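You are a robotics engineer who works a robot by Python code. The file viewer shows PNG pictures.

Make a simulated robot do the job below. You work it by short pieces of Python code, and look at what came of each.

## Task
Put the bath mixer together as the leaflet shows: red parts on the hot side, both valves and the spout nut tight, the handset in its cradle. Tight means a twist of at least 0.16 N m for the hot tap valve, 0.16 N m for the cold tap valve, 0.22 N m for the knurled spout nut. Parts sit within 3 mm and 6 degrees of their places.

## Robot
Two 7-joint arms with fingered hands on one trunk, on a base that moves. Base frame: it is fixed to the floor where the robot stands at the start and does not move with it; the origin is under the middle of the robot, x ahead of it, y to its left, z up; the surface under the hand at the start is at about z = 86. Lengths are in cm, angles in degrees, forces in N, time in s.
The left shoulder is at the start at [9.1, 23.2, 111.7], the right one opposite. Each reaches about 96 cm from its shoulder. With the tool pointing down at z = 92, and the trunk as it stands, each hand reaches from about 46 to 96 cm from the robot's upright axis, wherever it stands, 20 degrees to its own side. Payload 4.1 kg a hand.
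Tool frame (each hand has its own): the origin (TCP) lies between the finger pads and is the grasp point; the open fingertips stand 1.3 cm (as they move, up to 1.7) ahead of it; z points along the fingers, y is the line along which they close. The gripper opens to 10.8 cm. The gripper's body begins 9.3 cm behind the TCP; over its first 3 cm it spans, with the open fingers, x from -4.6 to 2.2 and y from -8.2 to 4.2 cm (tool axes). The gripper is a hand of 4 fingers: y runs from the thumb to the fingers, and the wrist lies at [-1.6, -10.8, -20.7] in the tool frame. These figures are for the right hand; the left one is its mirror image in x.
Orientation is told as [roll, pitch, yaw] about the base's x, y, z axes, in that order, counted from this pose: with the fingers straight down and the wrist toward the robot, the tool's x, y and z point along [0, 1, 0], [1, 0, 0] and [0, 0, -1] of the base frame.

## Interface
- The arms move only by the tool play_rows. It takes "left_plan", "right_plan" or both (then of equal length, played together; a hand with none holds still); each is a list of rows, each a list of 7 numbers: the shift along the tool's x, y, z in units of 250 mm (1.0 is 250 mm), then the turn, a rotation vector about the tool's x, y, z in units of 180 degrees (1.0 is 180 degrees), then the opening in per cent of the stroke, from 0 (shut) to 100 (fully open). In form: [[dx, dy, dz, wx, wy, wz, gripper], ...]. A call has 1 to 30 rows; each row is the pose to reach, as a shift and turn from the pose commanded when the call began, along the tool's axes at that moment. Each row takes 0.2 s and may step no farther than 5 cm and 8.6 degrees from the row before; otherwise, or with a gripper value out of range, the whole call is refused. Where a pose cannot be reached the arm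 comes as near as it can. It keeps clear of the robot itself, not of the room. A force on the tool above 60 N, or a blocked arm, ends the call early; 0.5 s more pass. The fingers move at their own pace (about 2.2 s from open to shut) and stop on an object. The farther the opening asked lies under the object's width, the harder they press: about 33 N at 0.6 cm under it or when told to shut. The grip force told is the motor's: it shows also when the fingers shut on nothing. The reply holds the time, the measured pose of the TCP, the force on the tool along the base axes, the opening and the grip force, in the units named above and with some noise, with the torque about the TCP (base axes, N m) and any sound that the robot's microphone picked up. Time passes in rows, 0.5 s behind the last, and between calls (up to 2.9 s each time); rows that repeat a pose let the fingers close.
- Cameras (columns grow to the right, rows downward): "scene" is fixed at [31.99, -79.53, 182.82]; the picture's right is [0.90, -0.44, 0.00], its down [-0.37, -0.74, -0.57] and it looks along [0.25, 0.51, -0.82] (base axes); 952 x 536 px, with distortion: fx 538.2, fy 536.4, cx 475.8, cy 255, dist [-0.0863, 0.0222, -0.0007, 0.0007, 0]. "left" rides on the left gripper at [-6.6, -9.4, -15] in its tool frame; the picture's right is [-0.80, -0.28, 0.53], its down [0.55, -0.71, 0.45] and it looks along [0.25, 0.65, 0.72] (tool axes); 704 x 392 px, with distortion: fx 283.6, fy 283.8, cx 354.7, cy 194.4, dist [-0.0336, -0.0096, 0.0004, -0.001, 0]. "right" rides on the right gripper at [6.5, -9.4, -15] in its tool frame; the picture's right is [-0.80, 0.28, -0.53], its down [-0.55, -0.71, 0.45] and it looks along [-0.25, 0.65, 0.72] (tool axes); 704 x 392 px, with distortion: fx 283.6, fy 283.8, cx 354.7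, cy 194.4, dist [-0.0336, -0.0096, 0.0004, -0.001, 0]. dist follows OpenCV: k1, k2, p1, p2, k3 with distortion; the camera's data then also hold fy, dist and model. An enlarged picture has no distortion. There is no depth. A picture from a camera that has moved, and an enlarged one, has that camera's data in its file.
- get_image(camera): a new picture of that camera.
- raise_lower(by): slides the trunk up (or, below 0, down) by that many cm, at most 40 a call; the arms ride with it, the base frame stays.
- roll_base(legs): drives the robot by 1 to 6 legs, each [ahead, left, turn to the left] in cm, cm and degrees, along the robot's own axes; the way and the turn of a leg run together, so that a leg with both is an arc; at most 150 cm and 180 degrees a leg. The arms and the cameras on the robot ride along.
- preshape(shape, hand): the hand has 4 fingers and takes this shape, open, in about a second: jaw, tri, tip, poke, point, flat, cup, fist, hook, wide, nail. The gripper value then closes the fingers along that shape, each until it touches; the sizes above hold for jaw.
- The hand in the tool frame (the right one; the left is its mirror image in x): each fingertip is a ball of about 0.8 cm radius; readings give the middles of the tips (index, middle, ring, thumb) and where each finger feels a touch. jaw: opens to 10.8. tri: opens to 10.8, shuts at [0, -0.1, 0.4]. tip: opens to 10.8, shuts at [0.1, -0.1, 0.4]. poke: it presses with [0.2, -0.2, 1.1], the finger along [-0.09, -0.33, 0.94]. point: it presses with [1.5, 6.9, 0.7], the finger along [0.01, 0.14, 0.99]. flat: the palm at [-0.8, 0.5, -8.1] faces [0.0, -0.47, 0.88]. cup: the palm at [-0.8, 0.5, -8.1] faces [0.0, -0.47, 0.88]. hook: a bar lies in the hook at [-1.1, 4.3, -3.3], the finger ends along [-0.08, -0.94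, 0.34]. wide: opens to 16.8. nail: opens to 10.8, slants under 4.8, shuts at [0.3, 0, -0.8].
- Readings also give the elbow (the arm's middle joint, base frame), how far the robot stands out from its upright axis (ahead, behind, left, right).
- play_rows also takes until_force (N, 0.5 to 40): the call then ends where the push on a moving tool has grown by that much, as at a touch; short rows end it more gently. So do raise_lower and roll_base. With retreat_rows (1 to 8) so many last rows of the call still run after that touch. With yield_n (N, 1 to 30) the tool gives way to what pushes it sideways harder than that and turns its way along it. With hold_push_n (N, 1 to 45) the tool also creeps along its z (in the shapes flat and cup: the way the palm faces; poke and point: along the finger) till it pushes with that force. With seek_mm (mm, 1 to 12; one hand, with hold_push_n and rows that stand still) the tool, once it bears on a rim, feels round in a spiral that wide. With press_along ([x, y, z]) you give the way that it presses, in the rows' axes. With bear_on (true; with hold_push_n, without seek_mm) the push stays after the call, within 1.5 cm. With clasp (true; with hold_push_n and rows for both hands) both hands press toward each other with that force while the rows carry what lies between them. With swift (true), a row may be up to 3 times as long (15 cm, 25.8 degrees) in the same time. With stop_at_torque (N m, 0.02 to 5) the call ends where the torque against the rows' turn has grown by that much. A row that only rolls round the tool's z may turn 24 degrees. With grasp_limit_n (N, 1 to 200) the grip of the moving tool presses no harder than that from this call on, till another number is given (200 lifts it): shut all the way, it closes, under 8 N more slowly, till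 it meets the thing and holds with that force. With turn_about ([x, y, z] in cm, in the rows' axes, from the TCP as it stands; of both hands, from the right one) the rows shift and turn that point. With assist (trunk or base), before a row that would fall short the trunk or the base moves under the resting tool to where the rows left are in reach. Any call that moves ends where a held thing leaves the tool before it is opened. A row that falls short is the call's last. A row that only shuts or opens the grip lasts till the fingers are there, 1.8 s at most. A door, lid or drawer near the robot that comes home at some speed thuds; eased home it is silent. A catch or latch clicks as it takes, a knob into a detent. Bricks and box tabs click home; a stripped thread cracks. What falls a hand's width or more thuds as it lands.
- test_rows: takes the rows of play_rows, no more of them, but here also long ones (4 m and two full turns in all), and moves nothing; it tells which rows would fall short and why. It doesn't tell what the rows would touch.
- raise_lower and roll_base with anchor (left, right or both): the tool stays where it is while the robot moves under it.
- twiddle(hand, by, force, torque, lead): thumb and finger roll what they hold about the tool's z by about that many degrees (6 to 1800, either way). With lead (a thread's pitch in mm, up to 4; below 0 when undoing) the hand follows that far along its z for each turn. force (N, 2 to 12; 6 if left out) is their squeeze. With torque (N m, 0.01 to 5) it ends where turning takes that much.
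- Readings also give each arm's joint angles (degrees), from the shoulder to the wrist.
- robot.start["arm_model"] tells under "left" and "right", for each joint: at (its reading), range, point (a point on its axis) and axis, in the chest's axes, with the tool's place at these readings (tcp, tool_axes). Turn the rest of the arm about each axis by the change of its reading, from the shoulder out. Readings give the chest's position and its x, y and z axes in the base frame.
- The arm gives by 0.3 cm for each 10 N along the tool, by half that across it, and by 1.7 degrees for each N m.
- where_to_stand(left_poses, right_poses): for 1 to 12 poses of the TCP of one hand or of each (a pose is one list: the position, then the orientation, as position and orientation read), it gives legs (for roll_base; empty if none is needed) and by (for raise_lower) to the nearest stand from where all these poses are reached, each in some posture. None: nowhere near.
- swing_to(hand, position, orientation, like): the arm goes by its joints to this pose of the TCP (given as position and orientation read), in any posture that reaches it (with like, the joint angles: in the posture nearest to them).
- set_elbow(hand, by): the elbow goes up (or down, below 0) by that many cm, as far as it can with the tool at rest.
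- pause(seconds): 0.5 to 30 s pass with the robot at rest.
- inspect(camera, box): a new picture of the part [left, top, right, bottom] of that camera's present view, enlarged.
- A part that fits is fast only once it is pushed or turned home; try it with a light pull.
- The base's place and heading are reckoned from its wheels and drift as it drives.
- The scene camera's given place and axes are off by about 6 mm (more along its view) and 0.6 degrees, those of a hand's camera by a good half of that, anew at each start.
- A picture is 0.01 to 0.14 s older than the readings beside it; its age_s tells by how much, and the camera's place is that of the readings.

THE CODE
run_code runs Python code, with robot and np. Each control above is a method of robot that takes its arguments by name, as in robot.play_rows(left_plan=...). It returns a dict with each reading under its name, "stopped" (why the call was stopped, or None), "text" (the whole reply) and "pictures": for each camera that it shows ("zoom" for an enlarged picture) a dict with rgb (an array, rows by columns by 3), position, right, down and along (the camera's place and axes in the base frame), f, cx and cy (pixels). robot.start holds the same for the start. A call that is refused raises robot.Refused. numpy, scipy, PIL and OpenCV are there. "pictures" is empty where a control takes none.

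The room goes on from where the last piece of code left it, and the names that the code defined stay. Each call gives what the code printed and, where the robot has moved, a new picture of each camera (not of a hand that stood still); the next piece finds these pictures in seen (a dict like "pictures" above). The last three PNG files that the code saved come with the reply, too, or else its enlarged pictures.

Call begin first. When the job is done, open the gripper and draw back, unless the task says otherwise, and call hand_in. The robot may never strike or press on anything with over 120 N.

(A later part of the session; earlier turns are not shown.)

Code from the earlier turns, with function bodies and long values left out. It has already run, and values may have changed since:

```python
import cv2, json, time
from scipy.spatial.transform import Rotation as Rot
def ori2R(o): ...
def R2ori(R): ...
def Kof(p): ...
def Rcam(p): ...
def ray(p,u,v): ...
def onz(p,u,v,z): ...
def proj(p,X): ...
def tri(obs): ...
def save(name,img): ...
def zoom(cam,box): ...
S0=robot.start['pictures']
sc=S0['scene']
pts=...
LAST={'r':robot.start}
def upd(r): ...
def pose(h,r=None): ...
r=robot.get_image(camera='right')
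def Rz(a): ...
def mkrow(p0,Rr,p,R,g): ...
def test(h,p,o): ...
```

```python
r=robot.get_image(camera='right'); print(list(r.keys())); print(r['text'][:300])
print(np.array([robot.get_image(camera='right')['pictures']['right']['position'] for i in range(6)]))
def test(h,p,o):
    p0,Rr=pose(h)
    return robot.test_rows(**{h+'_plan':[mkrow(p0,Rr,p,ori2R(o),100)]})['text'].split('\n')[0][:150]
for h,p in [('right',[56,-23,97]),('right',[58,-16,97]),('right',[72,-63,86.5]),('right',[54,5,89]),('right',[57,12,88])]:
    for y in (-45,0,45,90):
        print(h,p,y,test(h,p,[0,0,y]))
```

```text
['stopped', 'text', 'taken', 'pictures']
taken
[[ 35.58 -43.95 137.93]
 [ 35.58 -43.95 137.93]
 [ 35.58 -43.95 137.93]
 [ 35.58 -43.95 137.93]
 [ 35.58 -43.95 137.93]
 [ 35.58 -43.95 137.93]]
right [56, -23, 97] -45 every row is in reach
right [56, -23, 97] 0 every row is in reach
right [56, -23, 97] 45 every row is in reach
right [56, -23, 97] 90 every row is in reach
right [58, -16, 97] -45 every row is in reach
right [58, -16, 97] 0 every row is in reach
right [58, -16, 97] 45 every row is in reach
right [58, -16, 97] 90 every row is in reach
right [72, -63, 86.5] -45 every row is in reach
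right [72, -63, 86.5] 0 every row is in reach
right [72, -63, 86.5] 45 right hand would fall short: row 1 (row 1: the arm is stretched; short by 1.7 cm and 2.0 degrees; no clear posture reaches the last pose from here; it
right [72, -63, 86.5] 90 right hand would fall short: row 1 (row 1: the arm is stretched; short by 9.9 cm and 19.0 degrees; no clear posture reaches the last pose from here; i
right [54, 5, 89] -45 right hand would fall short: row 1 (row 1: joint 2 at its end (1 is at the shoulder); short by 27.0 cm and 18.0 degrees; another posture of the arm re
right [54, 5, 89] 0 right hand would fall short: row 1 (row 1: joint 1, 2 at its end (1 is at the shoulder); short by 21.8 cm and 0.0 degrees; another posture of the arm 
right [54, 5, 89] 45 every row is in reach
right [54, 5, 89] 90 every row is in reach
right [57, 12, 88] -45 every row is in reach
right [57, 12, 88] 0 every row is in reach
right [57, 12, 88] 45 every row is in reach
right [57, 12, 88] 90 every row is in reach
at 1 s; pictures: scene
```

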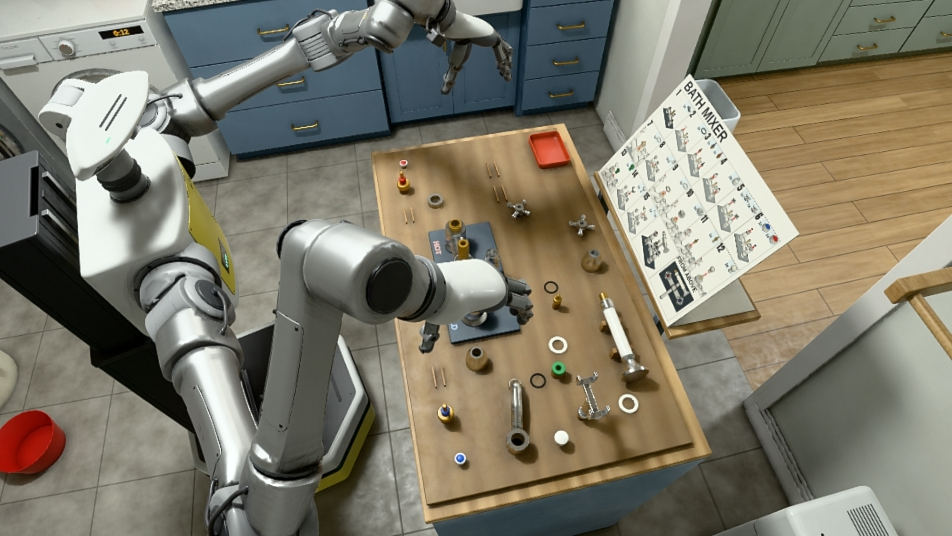

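```python
CMD={h:pose(h,robot.start) for h in ('left','right')}
CMD['left']=(np.array([69.0,-4.23,119.79]),ori2R([0,0.05,-0.1])); CMD['right']=(np.array([44.84,-50.37,122.94]),ori2R([0.1,0.1,0]))
GR={'left':100,'right':100}
def brief(r,h):
    s=f"t={r['time_s']} {h} p={np.array(r[h+'_position'])} o={r[h+'_orientation']} F={r.get(h+'_mean force',r[h+'_force'])} M={r[h+'_moment']} w={r[h+'_grip_width']} gf={r[h+'_grip_force']}"
    if r.get('stopped'): s+=' STOP:'+str(r['stopped'])
    known=('time_s','left_','right_','trunk travel','robot x','stands out','chest ')
    ex=[l for l in r['text'].split('\n') if not l.startswith(known) and l.strip()]
    tl=[l for l in r['text'].split('\n') if l.startswith(h+'_') and 'touch' in l]
    if ex or tl: s+=' | '+' | '.join(ex+tl)
    return s
def play(h,rows,verbose=False,**kw):
    r=robot.play_rows(**{h+'_plan':rows},**kw); LAST['r']=r
    if verbose or r.get('stopped'): print(brief(r,h))
    return r
def move(h,p=None,o=None,g=None,step=3.0,astep=6.0,verbose=True,hold=0,R=None,**kw):
    """straight move, relative to the measured pose"""
    p0,Ra=pose(h)
    p=p0 if p is None else np.array(p,float)
    Rb=R if R is not None else (Ra if o is None else ori2R(o))
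    if g is not None: GR[h]=g
    dv=Rot.from_matrix(Ra.T@Rb).as_rotvec()
    n=int(max(1,np.ceil(np.linalg.norm(p-p0)/step),np.ceil(np.degrees(np.linalg.norm(dv))/astep)))
    ss=list(np.arange(1,n+1)/n)+[1.0]*hold
    pr,Rr=p0,Ra
    for i in range(0,len(ss),30):
        rows=[]
        for s in ss[i:i+30]:
            pk=p0+(p-p0)*s; Rk=Ra@Rot.from_rotvec(dv*s).as_matrix()
            rows.append(mkrow(pr,Rr,pk,Rk,GR[h]))
        r=play(h,rows,**kw); pr,Rr=pk,Rk
        if r.get('stopped'): return r
    if verbose: print(brief(r,h))
    return r
LAST['r']=robot.pause(seconds=0.5)
r=move('left',[60,20,120],[0,0,0])
r=move('right',[60,-45,106],[0,0,0])
print(r['text']); print(r['pictures'].keys())
```

```text
t=4.0 left p=[ 59.68  20.08 120.03] o=[0.0, 0.1, -0.1] F=[-0.3, -0.2, 0.2] M=[0.03, 0.0, 0.01] w=10.76 gf=0.0 | left joints allow a turn about the tool's z of: [130.0, -130.0]
t=6.6 right p=[ 59.9  -45.03 106.19] o=[0.0, 0.1, 0.0] F=[0.1, -0.2, -0.4] M=[-0.02, 0.01, -0.02] w=10.75 gf=0.0 | right joints allow a turn about the tool's z of: [160.0, -120.0]
time_s: 6.6
left_position: [59.67, 20.09, 120.02]
left_orientation: [0.0, 0.1, -0.1]
left_force: [1.0, 0.4, 0.7]
left_moment: [0.0, -0.04, -0.01]
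left_grip_width: 10.76
left_grip_force: 0.0
left_shape: jaw
left_fingertips: [[-0.89, 6.04, 0.37], [0.97, 6.21, 0.4], [2.85, 6.2, -0.03], [0.74, -6.12, 0.19]]
left_joint angles: [96.0, 68.3, -50.4, 116.9, 85.1, -98.7, 69.0]
left_elbow: [34.91, 49.04, 124.51]
right_position: [59.9, -45.03, 106.19]
right_orientation: [0.0, 0.1, 0.0]
right_force: [0.1, -0.2, -0.4]
right_moment: [-0.02, 0.01, -0.02]
right_grip_width: 10.75
right_grip_force: 0.0
right_shape: jaw
right_fingertips: [[0.9, 6.08, 0.47], [-1.01, 6.13, 0.35], [-2.8, 6.17, 0.01], [-0.76, -6.13, 0.14]]
right_joint angles: [42.8, 85.1, -15.8, 115.8, 77.3, -83.5, 39.5]
right_elbow: [21.06, -60.12, 111.93]
right joints allow a turn about the tool's z of: [160.0, -120.0]
trunk travel left (down, up): [-60.0, 34.0]
robot x, y, heading: [-0.07, 0.1, 0.0]
stands out: [68.1, 28.9, 56.1, 67.7]
chest position: [0.38, -0.1, 109.45]
chest axes: [[1.0, 0.0001, -0.0035], [-0.0001, 1.0, 0.0008], [0.0035, -0.0008, 1.0]]
dict_keys([])
at 7 s; pictures: scene, right, left
```

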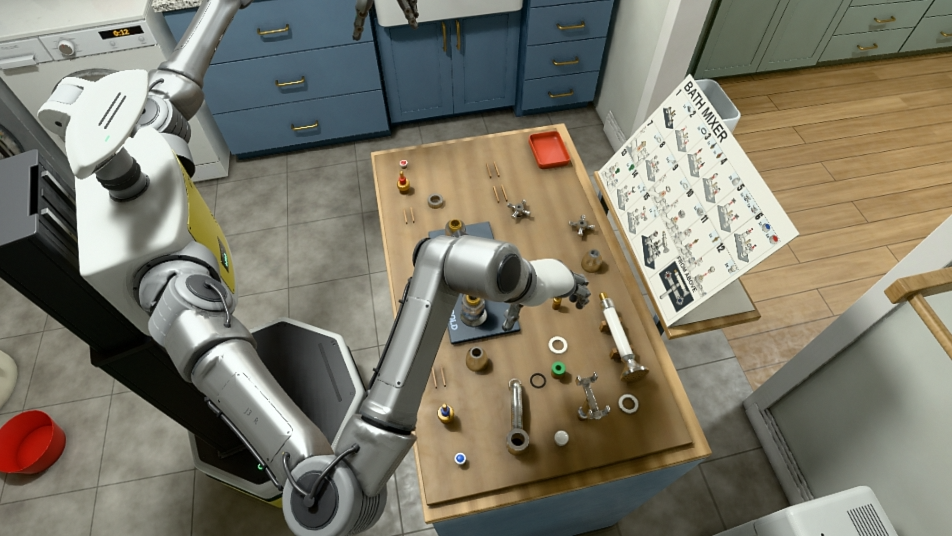

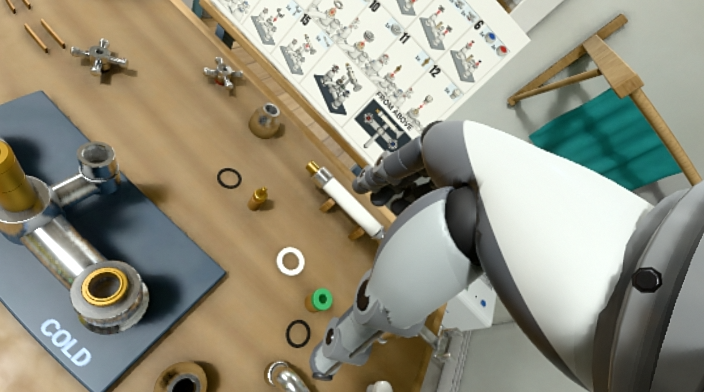

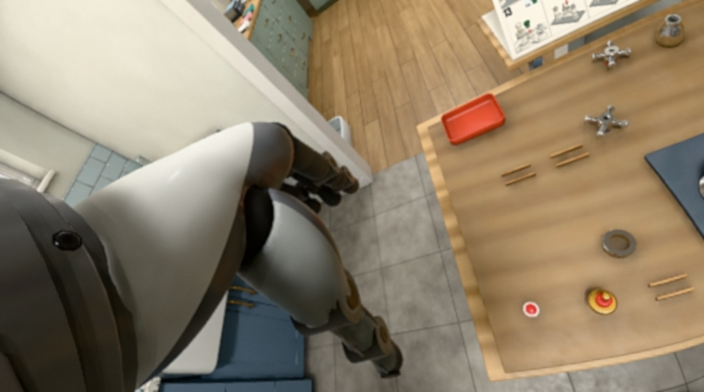

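```python
CAL={'left':np.zeros(6),'right':np.zeros(6),'scene':np.zeros(6)}
def fix(p):
    """apply the mount correction to a raw picture"""
    q=dict(p); c=CAL[p['cam']]
    if 'raw' not in q: q['raw']=(np.array(p['position'],float),Rcam(p))
    o,R=q['raw']; U,_,Vt=np.linalg.svd(R); R=U@Vt
    R2=R@Rot.from_rotvec(np.radians(c[3:])).as_matrix()
    q['position']=o+R@c[:3]; q['right'],q['down'],q['along']=R2.T
    return q
def shot(cam):
    p=dict(robot.get_image(camera=cam)['pictures'][cam]); p['cam']=cam; return fix(p)
def look(cam,X,half=3.0,full=None):
    full=full or shot(cam)
    X=np.array(X,float); dz=(X-full['position'])@full['along']
    if dz<2: return None
    c=(X-full['position'])@Rcam(full)
    if np.hypot(c[0],c[1])/c[2]>1.5: return None
    u,v=proj(full,X); Hh,Ww=full['rgb'].shape[:2]
    if not(0<u<Ww and 0<v<Hh): return None
    hh=min(max(half*full['f']/dz,Hh/12),Hh/2-1); hw=hh*Ww/Hh
    u=np.clip(u,hw,Ww-hw); v=np.clip(v,hh,Hh-hh)
    p=dict(zoom(cam,[u-hw,v-hh,u+hw,v+hh])); p['cam']=cam; return fix(p)
def ortho(p,X,half=2.5,n=300):
    g=(np.arange(n)+0.5-n/2)*2*half/n
    # picture up = +x, picture left = +y
    P=np.stack([X[0]-g[:,None]+0*g[None,:],X[1]-g[None,:]+0*g[:,None],np.full((n,n),X[2])],-1).reshape(-1,3)
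    uv=proj(p,P).reshape(n,n,2).astype(np.float32)
    return cv2.remap(p['rgb'],uv[...,0],uv[...,1],cv2.INTER_CUBIC)
def tile(ims,cols=4):
    h=max(i.shape[0] for i in ims);w=max(i.shape[1] for i in ims); rows=(len(ims)+cols-1)//cols
    T=np.zeros((rows*h,min(cols,len(ims))*w,3),np.uint8)
    for k,i in enumerate(ims): T[k//cols*h:k//cols*h+i.shape[0],k%cols*w:k%cols*w+i.shape[1]]=i
    return T
f=shot('right'); fs=shot('scene')
FE={'o1':tri([(fs,551,287),(f,229,178)])[0],'o2':tri([(fs,538,381),(f,298,333)])[0],'w1':tri([(fs,558,345),(f,290,261)])[0],'green':tri([(fs,558,369),(f,322,299)])[0],'cold':tri([(fs,473,299),(f,104,285)])[0]}
print(FE)
ims=[]
for cam,ff in (('right',f),('scene',fs)):
  for k,X in FE.items():
    ims.append(ortho(look(cam,X,3,ff),X))
save('t',tile(ims,5))
z=look('right',FE['cold'],3,f); save('a',z['rgb']); print({a:(c if a!='rgb' else c.shape) for a,c in z.items()})
```

```text
{'o1': array([ 73.14, -33.02,  83.64]), 'o2': array([ 59.18, -50.89,  85.27]), 'w1': array([ 66.71, -46.02,  84.94]), 'green': array([ 63.19, -51.24,  87.78]), 'cold': array([ 54.41, -32.03,  91.07])}
{'position': array([ 50.65, -38.53, 121.16]), 'right': array([ 0.29, -0.8 ,  0.53]), 'down': array([-0.7 , -0.55, -0.45]), 'along': array([ 0.65, -0.25, -0.72]), 'f': 1245.8, 'cx': 1495.9, 'cy': -214.5, 'age_s': 0.018, 'rgb': (390, 704, 3), 'cam': 'right', 'raw': (array([ 50.65, -38.53, 121.16]), array([[ 0.29, -0.7 ,  0.65],
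       [-0.8 , -0.55, -0.25],
       [ 0.53, -0.45, -0.72]]))}
at 7 s; pictures: t.png, a.png
```

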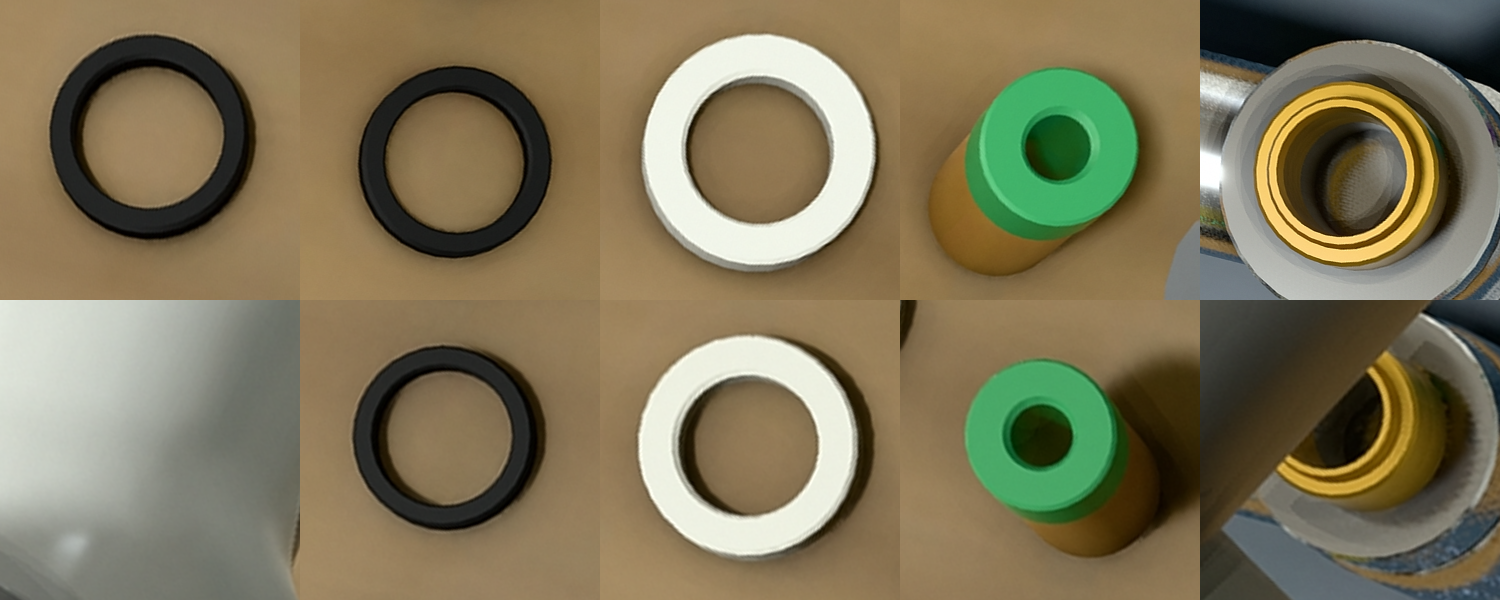

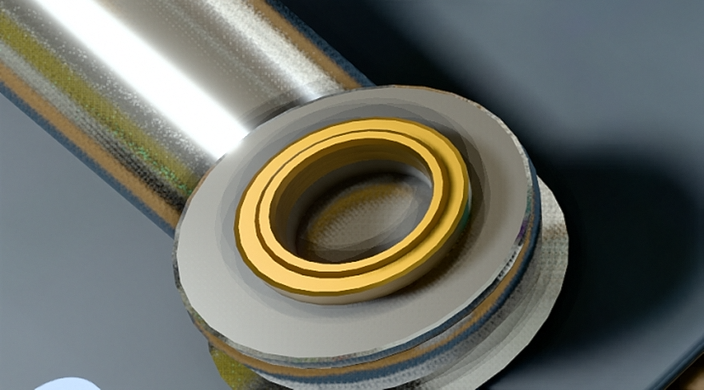

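```python
FE={'o1':np.array([72.,-34.1,85.8]),'o2':np.array([59.1,-51,85.6]),'w1':np.array([66.4,-46.3,85.6]),'w2':np.array([72,-62.6,85.6]),'green':np.array([63.2,-51.3,87.6]),
'capB':onz(fs,461,458,87.6),'capR':onz(fs,404,163,87.6),'cold':np.array([54.3,-31.6,93.5]),'hot':np.array([58.2,-15.7,93.5]),'post':np.array([56.3,-23.6,98.5]),'nut':onz(fs,435,200,87.2)}
VIEWS=[]
def collect(cam,feats=None,half=3.2):
    f=shot(cam); v={'cam':cam,'full':f,'z':{},'read':LAST['r']}
    for k in feats or FE:
        z=look(cam,FE[k],half,f)
        if z is not None: v['z'][k]=z
    VIEWS.append(v); return v
def settle(t=0.6):
    r=robot.pause(seconds=t); LAST['r']=r; return r
t0=time.time()
collect('right')
for p,o in [([64,-52,104],[0,0,-35]),([66,-58,106],[0,0,30]),([60,-66,106],[0,0,0]),([50,-66,106],[0,0,-20]),([66,-42,104],[0,0,45]),([70,-44,104],[0,0,0])]:
    r=move('right',p,o); settle(); v=collect('right'); print(list(v['z']))
    if r.get('stopped'): break
print(time.time()-t0)
save('t',tile([cv2.resize(v['full']['rgb'],(528,294)) for v in VIEWS],3))
```

```text
t=8.9 right p=[ 64.11 -52.04 103.88] o=[-0.1, -0.4, -35.1] F=[0.9, -0.7, 0.3] M=[-0.02, -0.02, 0.02] w=10.75 gf=0.1 | right joints allow a turn about the tool's z of: [130.0, -130.0]
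['o1', 'o2', 'w1', 'w2', 'green']
t=13.0 right p=[ 65.84 -58.01 106.07] o=[0.4, -0.1, 30.2] F=[-1.3, -0.2, 0.0] M=[0.0, 0.0, -0.01] w=10.75 gf=0.1 | right joints allow a turn about the tool's z of: [180.0, -40.0]
['o1', 'o2', 'w1', 'w2', 'green', 'cold']
t=15.3 right p=[ 60.07 -65.88 105.89] o=[-0.4, -0.1, 0.0] F=[-0.6, -0.8, -0.2] M=[0.0, -0.03, 0.02] w=10.75 gf=0.1 | right joints allow a turn about the tool's z of: [150.0, -60.0]
['o1', 'o2', 'w1', 'w2', 'green']
t=17.1 right p=[ 49.94 -66.26 105.96] o=[0.0, -0.1, -20.0] F=[0.4, 0.4, 0.3] M=[0.0, 0.02, 0.0] w=10.76 gf=0.0 | right joints allow a turn about the tool's z of: [150.0, -100.0]
['o1', 'o2', 'w1', 'w2', 'green']
t=20.4 right p=[ 66.22 -41.75 104.14] o=[-0.2, 0.1, 45.1] F=[0.5, 0.4, -0.8] M=[-0.04, -0.04, -0.01] w=10.76 gf=0.1 | right joints allow a turn about the tool's z of: [210.0, -70.0]
['o1', 'w1', 'cold', 'hot', 'post', 'nut']
t=23.1 right p=[ 69.98 -43.98 104.02] o=[0.0, -0.1, 0.0] F=[0.0, 0.3, 0.1] M=[-0.01, 0.0, 0.03] w=10.76 gf=0.1 | right joints allow a turn about the tool's z of: [140.0, -90.0]
['o1', 'w1', 'w2']
73.82253742218018
at 24 s; pictures: scene, right, t.png
```

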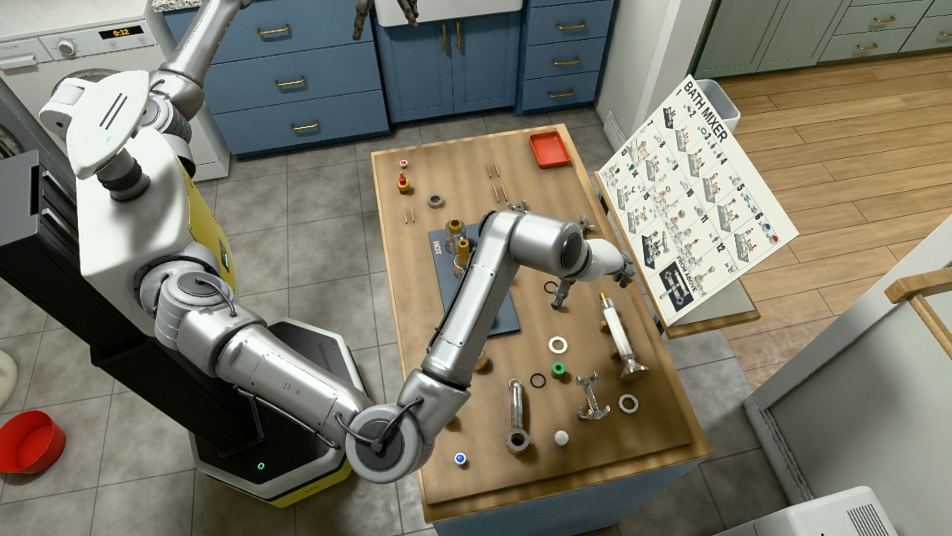

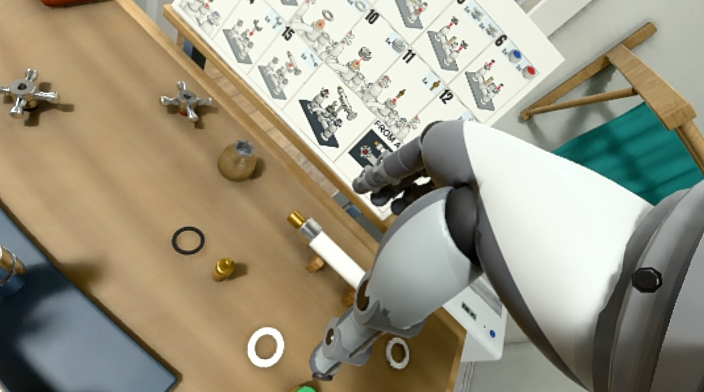

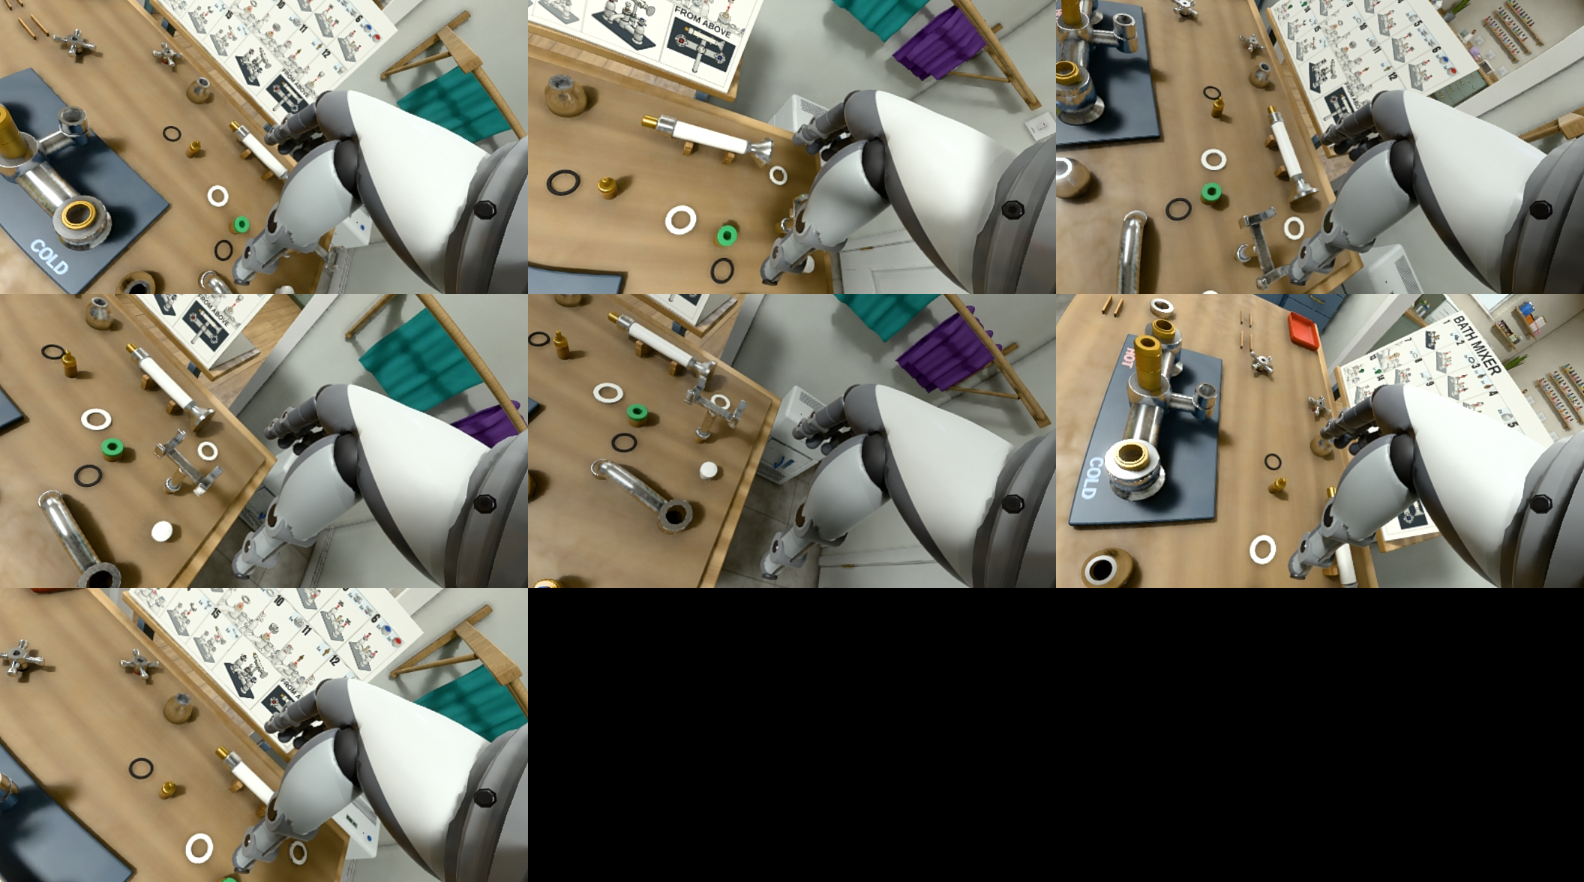

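```python
for p,o in [([64,-46,106],[-20,0,0]),([62,-44,106],[10,20,10]),([58,-42,108],[0,-20,20]),([58,-32,107],[0,0,80]),([54,-32,107],[0,0,30]),([50,-28,107],[0,0,-10]),([54,-19,107],[0,0,25]),([58,-12,107],[0,0,60])]:
    r=move('right',p,o,verbose=False); settle(); v=collect('right'); print(list(v['z']))
    if r.get('stopped'): break
r=move('right',[50,-45,115],[0,0,0]); r=move('right',[25,-68,115],[0,0,-45])
save('t',tile([cv2.resize(v['full']['rgb'],(528,294)) for v in VIEWS[7:]],3))
```

```text
['o1', 'o2', 'w1', 'w2', 'green']
['o1', 'o2', 'w1', 'w2', 'green', 'cold', 'hot', 'post', 'nut']
['o1', 'w1', 'green', 'cold', 'hot', 'post', 'nut']
['o1', 'capR', 'cold', 'hot', 'post', 'nut']
['o1', 'w1', 'green', 'capR', 'cold', 'hot', 'post', 'nut']
['o1', 'o2', 'w1', 'w2', 'green', 'cold', 'hot', 'post', 'nut']
['o1', 'capR', 'cold', 'hot', 'post', 'nut']
['capR', 'hot', 'nut']
t=47.3 right p=[ 49.62 -44.95 115.34] o=[-0.1, 0.1, -0.3] F=[0.3, -0.3, -0.6] M=[0.0, 0.02, 0.0] w=10.76 gf=0.1 | right joints allow a turn about the tool's z of: [50.0, -110.0]
t=50.9 right p=[ 25.19 -67.99 114.96] o=[0.0, -0.1, -45.2] F=[0.2, 0.0, -0.1] M=[0.02, -0.03, 0.0] w=10.76 gf=0.1 | right joints allow a turn about the tool's z of: [30.0, -100.0]
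at 51 s; pictures: scene, right, t.png
```

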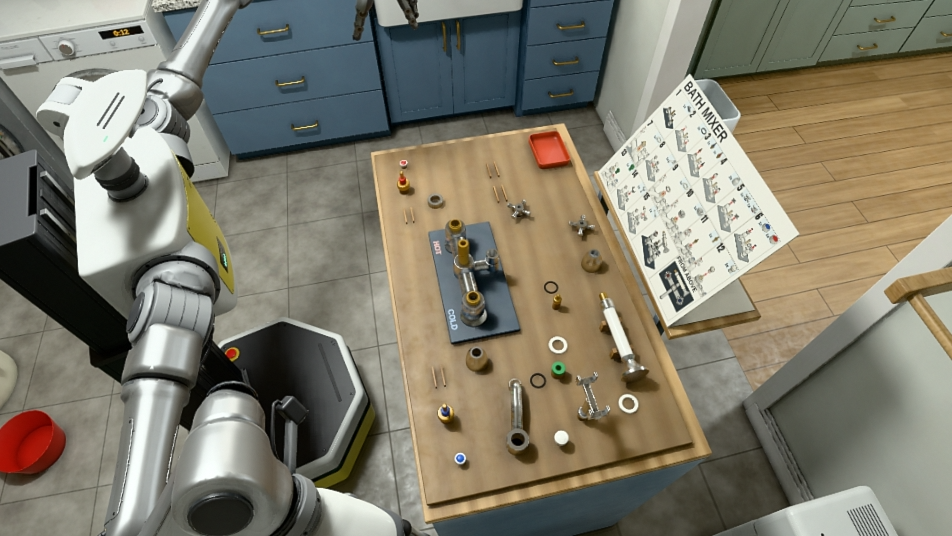

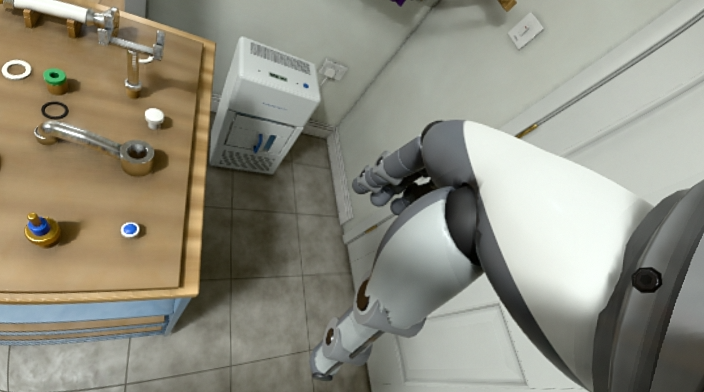

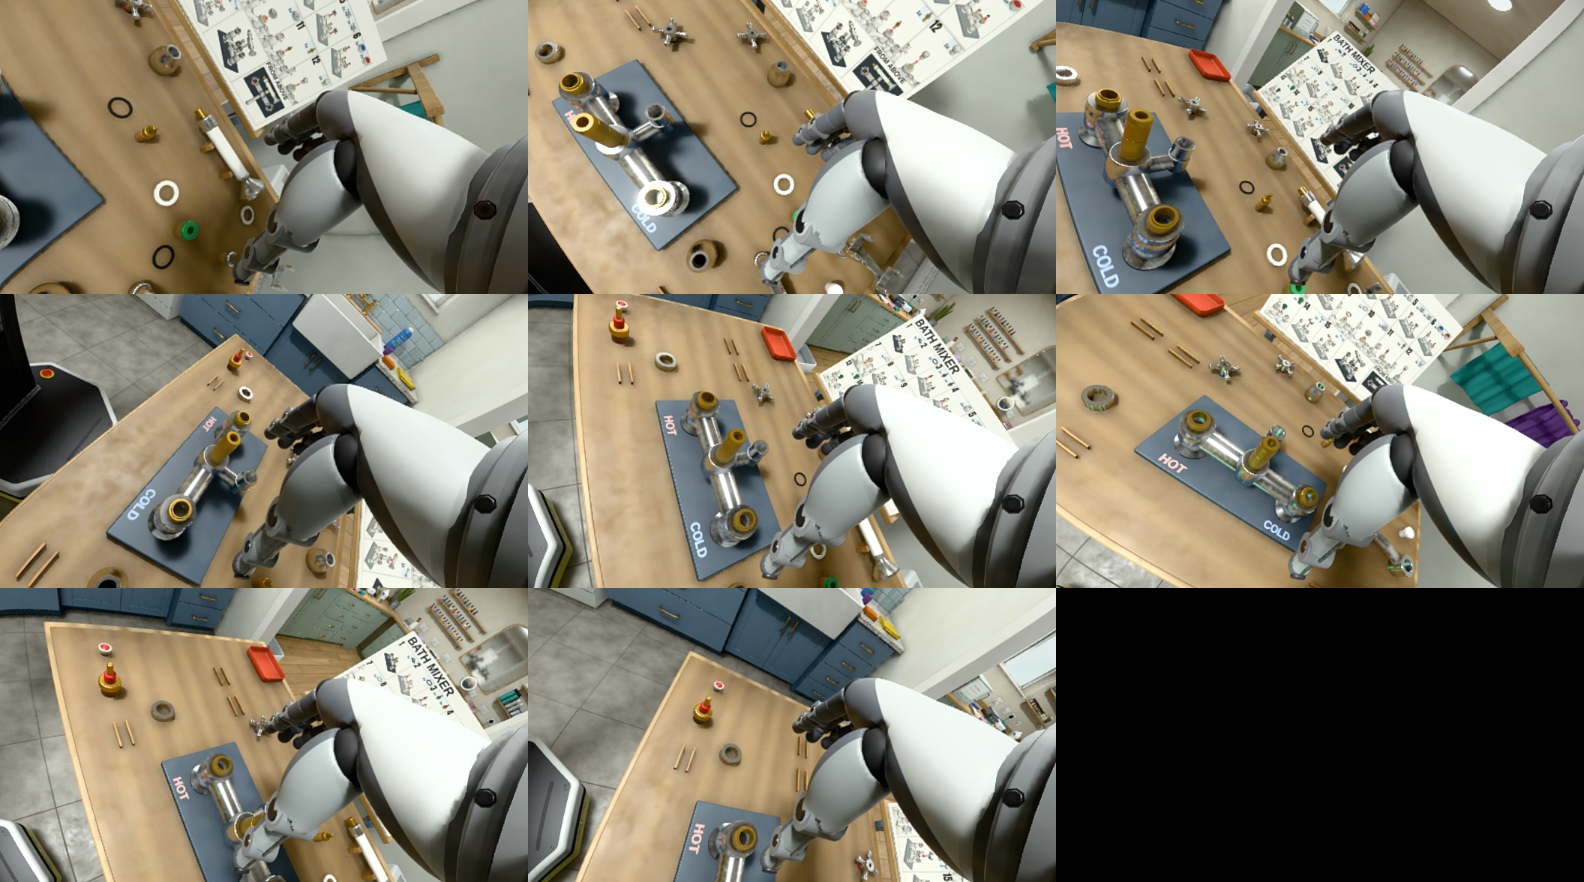

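```python
print(LAST['r']['right_joint angles'],LAST['r']['right_elbow'])
settle(); v=collect('right'); v=collect('scene',half=4)
for p,o in [([54,16,106],[0,0,0]),([52,8,106],[0,0,-40]),([54,4,107],[0,0,35]),([54,-8,107],[0,0,-10]),([56,-14,107],[0,0,-60]),([54,-20,107],[0,0,-20]),([54,-10,107],[15,10,-30]),([58,0,107],[-15,-10,-45])]:
    r=move('left',p,o,verbose=False); settle(); v=collect('left'); print(list(v['z']),LAST['r']['left_joint angles'])
    if r.get('stopped'): break
r=move('left',[55,18,115],[0,0,0])
save('t',tile([cv2.resize(v['full']['rgb'],(528,294)) for v in VIEWS[17:]],3))
```

```text
[-47.7, 77.4, 92.5, 121.5, 81.2, -108.9, 45.2] [-6.87, -60.39, 109.99]
['capR', 'hot', 'nut'] [84.8, 68.0, -56.2, 138.9, 73.2, -94.1, 88.1]
['o1', 'w1', 'capR', 'cold', 'hot', 'post', 'nut'] [82.1, 63.2, -50.9, 135.9, 81.1, -76.9, 54.2]
['capR', 'hot', 'nut'] [117.5, 46.3, -85.2, 125.8, 91.0, -99.2, 134.7]
['o1', 'o2', 'w1', 'green', 'capR', 'cold', 'hot', 'post', 'nut'] [112.9, 39.8, -80.5, 121.6, 76.0, -80.9, 100.0]
['o1', 'o2', 'w1', 'w2', 'green', 'capB', 'cold', 'hot', 'post'] [105.3, 37.7, -74.1, 109.2, 87.0, -57.4, 40.7]
['o1', 'o2', 'w1', 'w2', 'green', 'cold', 'hot', 'post', 'nut'] [115.9, 24.7, -80.8, 106.1, 76.5, -75.2, 91.1]
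['o1', 'capR', 'cold', 'hot', 'post', 'nut'] [116.8, 33.0, -81.8, 111.4, 86.3, -80.4, 69.0]
['o1', 'o2', 'w1', 'w2', 'green', 'capB', 'cold', 'hot', 'post', 'nut'] [92.2, 61.5, -70.1, 122.9, 84.2, -44.9, 49.3]
t=75.6 left p=[ 55.07  17.79 115.04] o=[-0.5, -0.1, -0.1] F=[0.4, 0.4, 0.1] M=[0.02, -0.01, 0.06] w=10.76 gf=0.1 | left joints allow a turn about the tool's z of: [220.0, -140.0]
at 76 s; pictures: scene, left, t.png
```

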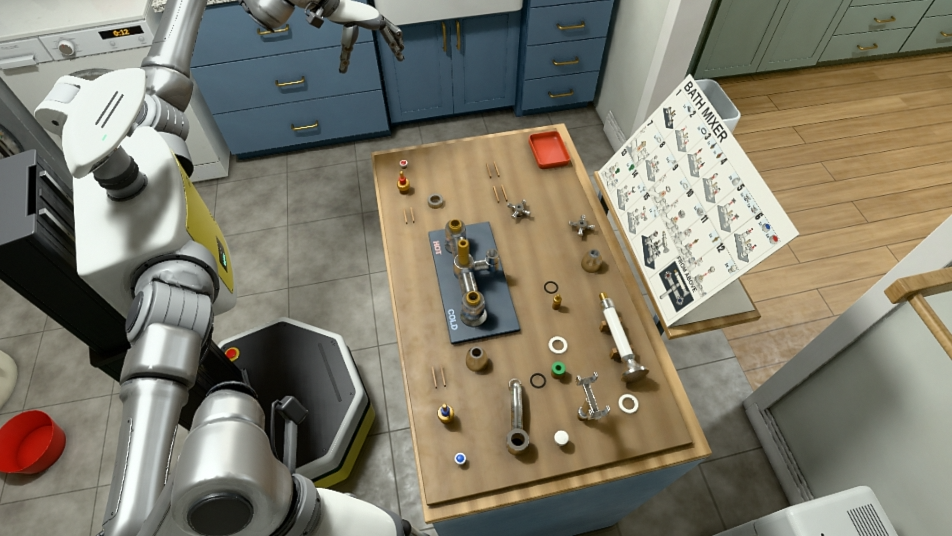

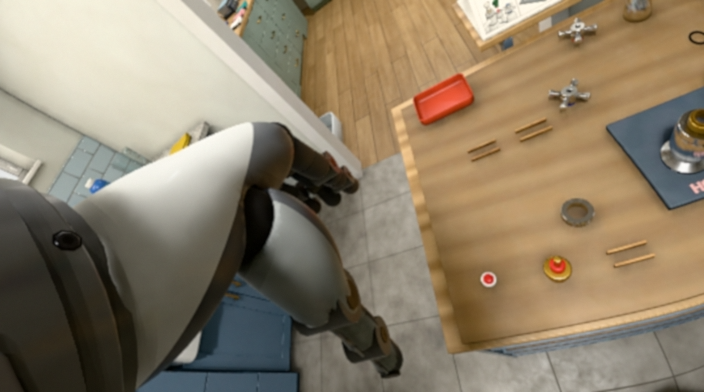

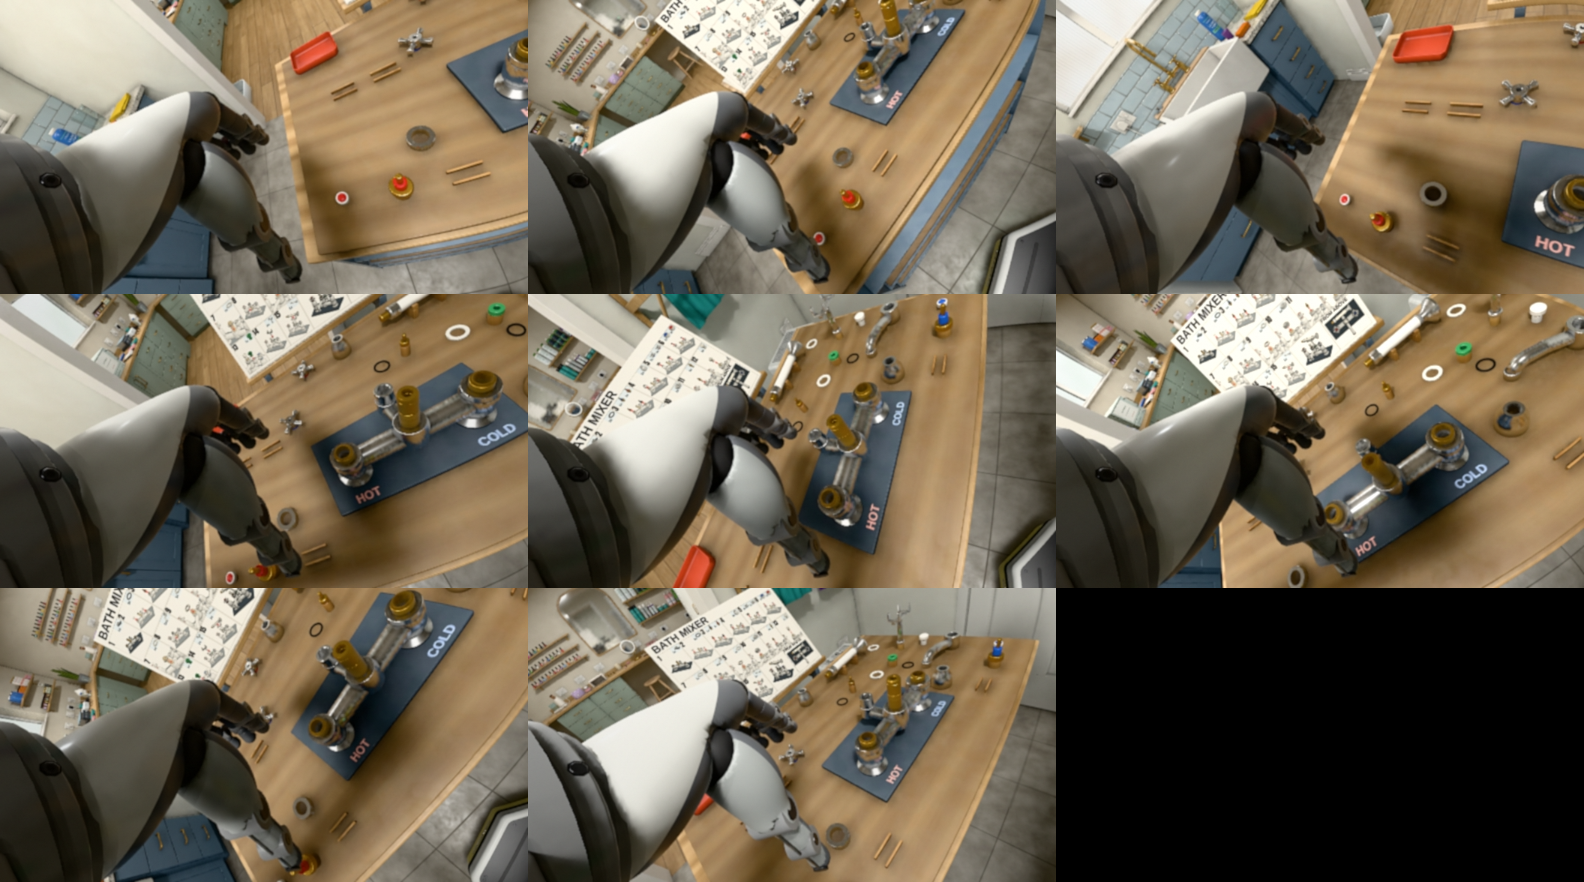

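```python
from scipy import ndimage as ndi
from scipy.optimize import least_squares
def blob(p,X,kind,half=3.0,n=300):
    im=ortho(p,X,half,n); g=cv2.GaussianBlur(im,(0,0),1.0).astype(float)
    hsv=cv2.cvtColor(g.astype(np.uint8),cv2.COLOR_RGB2HSV).astype(float)
    R,G,B=g[...,0],g[...,1],g[...,2]
    if kind=='o': s=np.median(R)*0.6-R
    elif kind=='w':
        s=B-(np.median(B)+np.percentile(B,95))/2
    elif kind=='g': s=G-R-15
    elif kind=='R': s=(R-G)/(R+G+1)-0.30
    elif kind=='B': s=(B-R)/(R+B+1)-0.2
    m=(s>0)&(im.sum(2)>0); lab,k=ndi.label(m); best=None
    for i in range(1,k+1):
        a=ndi.binary_fill_holes(lab==i)
        if a.sum()<500 or a[0].any() or a[-1].any() or a[:,0].any() or a[:,-1].any(): continue
        c=np.array(ndi.center_of_mass(a)); dd=np.linalg.norm(c-n/2)
        if best is None or dd<best[0]: best=(dd,a,c)
    if best is None: return None,im
    _,a,c=best
    cnt=max(cv2.findContours(a.astype(np.uint8),cv2.RETR_EXTERNAL,cv2.CHAIN_APPROX_NONE)[0],key=len)
    el=cv2.fitEllipse(cnt); q=a.sum()/(np.pi*el[1][0]*el[1][1]/4)
    hull=cv2.contourArea(cv2.convexHull(cnt))/max(1,cv2.contourArea(cnt))
    im=im.copy(); cv2.drawContours(im,[cnt],-1,(255,0,255),1)
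    Xc=np.array([X[0]-(c[0]+0.5-n/2)*2*half/n,X[1]-(c[1]+0.5-n/2)*2*half/n,X[2]])
    return dict(uv=proj(p,Xc),X=Xc,d=np.array(el[1])*2*half/n,hull=hull),im
KIND={'o1':'o','o2':'o','w1':'w','w2':'w','green':'g','capR':'R','capB':'B'}
OBS=[];ims=[]
for i,v in enumerate(VIEWS):
    for k,p in v['z'].items():
        if k not in KIND: continue
        b,im=blob(p,FE[k],KIND[k])
        ok=b is not None and b['hull']<1.03 and b['d'][1]/b['d'][0]<(1.2 if k!='green' else 1.35)
        im=cv2.resize(im,(130,130)); cv2.putText(im,f"{i}{k}",(2,12),0,0.45,(0,255,0) if ok else (255,0,0),1); ims.append(im)
        if ok: OBS.append((i,k,p,b['uv']))
save('t',tile(ims,12)); print(len(OBS))
```

```text
60
at 76 s; pictures: t.png
```

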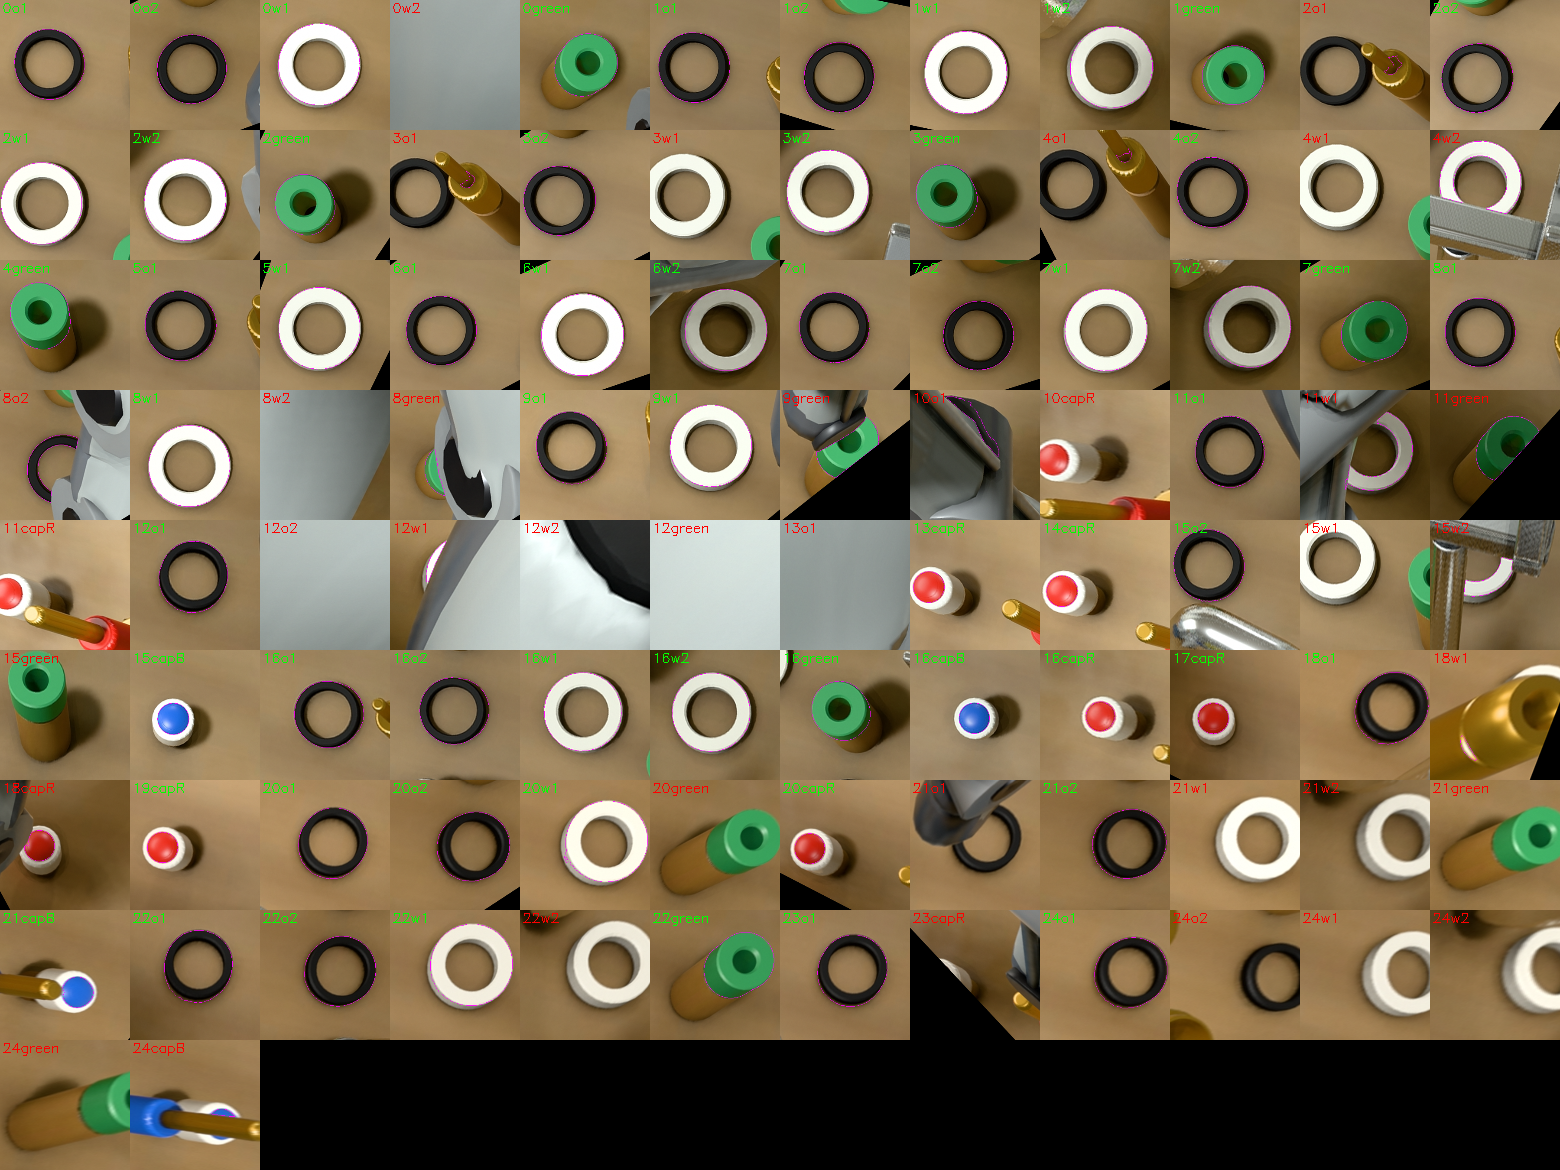

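```python
def BA(OBS,pervw=True,verbose=True):
    keys=sorted(set(o[1] for o in OBS)); cams=['left','right','scene']; vs=sorted(set(o[0] for o in OBS))
    pre=[]
    for i,k,p,uv in OBS:
        Kk,dd=Kof(p); xy=cv2.undistortPoints(np.array([[uv]],float),Kk,dd)[0,0]
        o,R=p['raw']; U,_,Vt=np.linalg.svd(R); pre.append((vs.index(i),keys.index(k),cams.index(p['cam']),o,U@Vt,xy))
    x0=np.concatenate([CAL[c] for c in cams]+[FE[k] for k in keys]+[np.zeros(6*len(vs))])
    nk=len(keys)
    def res(x,raw=False):
        C=x[:18].reshape(3,6);P=x[18:18+3*nk].reshape(-1,3);V=x[18+3*nk:].reshape(-1,6);out=[]
        Rc=Rot.from_rotvec(np.radians(C[:,3:])).as_matrix(); Rv=Rot.from_rotvec(np.radians(V[:,3:])).as_matrix()
        for vi,ki,ci,o,R,xy in pre:
            if raw or ci==2: c=(P[ki]-o-R@C[ci,:3])@(R@Rc[ci])
            else: c=(P[ki]-o-R@C[ci,:3]-V[vi,:3])@(R@Rc[ci]@Rv[vi])
            out.append((c[:2]-xy*c[2]))
        out=np.array(out)
        if raw: return out
        return np.concatenate([out.ravel()/0.03,(C/np.array([[.4]*3+[.4]*3]*2+[[1]*3+[.8]*3])).ravel(),(V/np.array([.04]*3+[.06]*3)).ravel()])
    s=least_squares(res,x0,loss='soft_l1',f_scale=1.5); x=s.x
    for j,c in enumerate(cams): CAL[c]=x[6*j:6*j+6].copy()
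    for j,k in enumerate(keys): FE[k]=x[18+3*j:21+3*j].copy()
    cov=np.linalg.inv(s.jac.T@s.jac); sd=np.sqrt(np.diag(cov))
    rr=res(x,True)
    if verbose:
        for j,c in enumerate(cams): print(c,CAL[c],sd[6*j:6*j+6])
        for j,k in enumerate(keys): print(k,FE[k],sd[18+3*j:21+3*j])
        print('rms raw',np.sqrt((rr**2).mean()),'rms fit',np.sqrt((s.fun[:2*len(pre)]**2).mean())*0.03)
    for v in VIEWS:
        v['full']=fix(v['full']); v['z']={k:fix(p) for k,p in v['z'].items()}
    return rr
rr=BA(OBS,verbose=False)
OBS=[]
for i,v in enumerate(VIEWS):
    for k,p in v['z'].items():
        if k not in KIND: continue
        b,im=blob(p,FE[k],KIND[k])
        ok=b is not None and b['hull']<1.03 and b['d'][1]/b['d'][0]<(1.2 if k!='green' else 1.35) and np.linalg.norm(b['X']-FE[k])<0.6 and (i,k) not in [(21,'capB'),(18,'capR')]
        if ok: OBS.append((i,k,p,b['uv']))
rr=BA(OBS)
print(' '.join(f"{o[0]}{o[1]}:{np.linalg.norm(r):.2f}" for o,r in zip(OBS,rr)))
```

```text
left [-0.3  -0.19 -0.07 -0.13  0.08 -0.04] [0.1  0.11 0.08 0.11 0.11 0.08]
right [-0.04 -0.1   0.12 -0.01  0.38 -0.02] [0.08 0.09 0.07 0.1  0.09 0.07]
scene [-0.15 -0.24 -0.56  0.36 -0.23  0.21] [0.35 0.48 0.2  0.23 0.18 0.13]
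capB [ 39.28 -57.24  88.8 ] [0.08 0.05 0.21]
capR [57.02 12.44 88.78] [0.07 0.08 0.15]
green [ 62.64 -50.78  89.57] [0.05 0.05 0.09]
o1 [ 71.46 -33.78  87.18] [0.05 0.05 0.09]
o2 [ 58.71 -50.48  87.2 ] [0.05 0.04 0.09]
w1 [ 65.82 -45.84  87.43] [0.05 0.05 0.09]
w2 [ 71.28 -61.92  87.43] [0.06 0.06 0.1 ]
rms raw 0.054874817699014186 rms fit 0.009263671016536398
0o1:0.04 0o2:0.08 0w1:0.06 0green:0.06 1o1:0.07 1o2:0.03 1w1:0.05 1w2:0.08 1green:0.06 2o1:0.12 2o2:0.14 2w1:0.12 2w2:0.12 2green:0.12 3o1:0.13 3o2:0.09 3w1:0.09 3w2:0.10 3green:0.10 4o1:0.07 4o2:0.06 4w1:0.06 4green:0.06 5o1:0.09 5w1:0.05 6o1:0.07 6w1:0.08 6w2:0.10 7o1:0.05 7o2:0.06 7w1:0.05 7w2:0.04 7green:0.05 8o1:0.08 8w1:0.10 9o1:0.06 9w1:0.05 11o1:0.08 12o1:0.04 13capR:0.11 14capR:0.06 15o2:0.04 15w1:0.03 15green:0.06 15capB:0.04 16o1:0.03 16o2:0.01 16w1:0.01 16w2:0.01 16green:0.01 16capB:0.00 16capR:0.01 17capR:0.06 18o1:0.03 19capR:0.07 20o1:0.13 20o2:0.12 20w1:0.13 20capR:0.11 21o2:0.07 21w1:0.08 21w2:0.07 22o1:0.10 22o2:0.11 22w1:0.13 22w2:0.11 22green:0.11 23o1:0.06 24o1:0.03 24o2:0.03 24w1:0.04 24w2:0.02
at 76 s; pictures: none, as the robot has not moved
```

```python
ims=[]
FE['cold']=np.array([53.9,-31.3,94.3]);FE['hot']=np.array([57.8,-15.8,94.3]);FE['post']=np.array([55.9,-23.5,99.])
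for k in ('cold','hot','post'):
  for i,v in enumerate(VIEWS):
    if k in v['z']:
        im=cv2.resize(ortho(v['z'][k],FE[k],2.5),(170,170)); cv2.putText(im,f"{i}{k}",(2,12),0,0.45,(0,255,0),1); ims.append(im)
save('t',tile(ims,9))
```

```text
at 76 s; pictures: t.png
```

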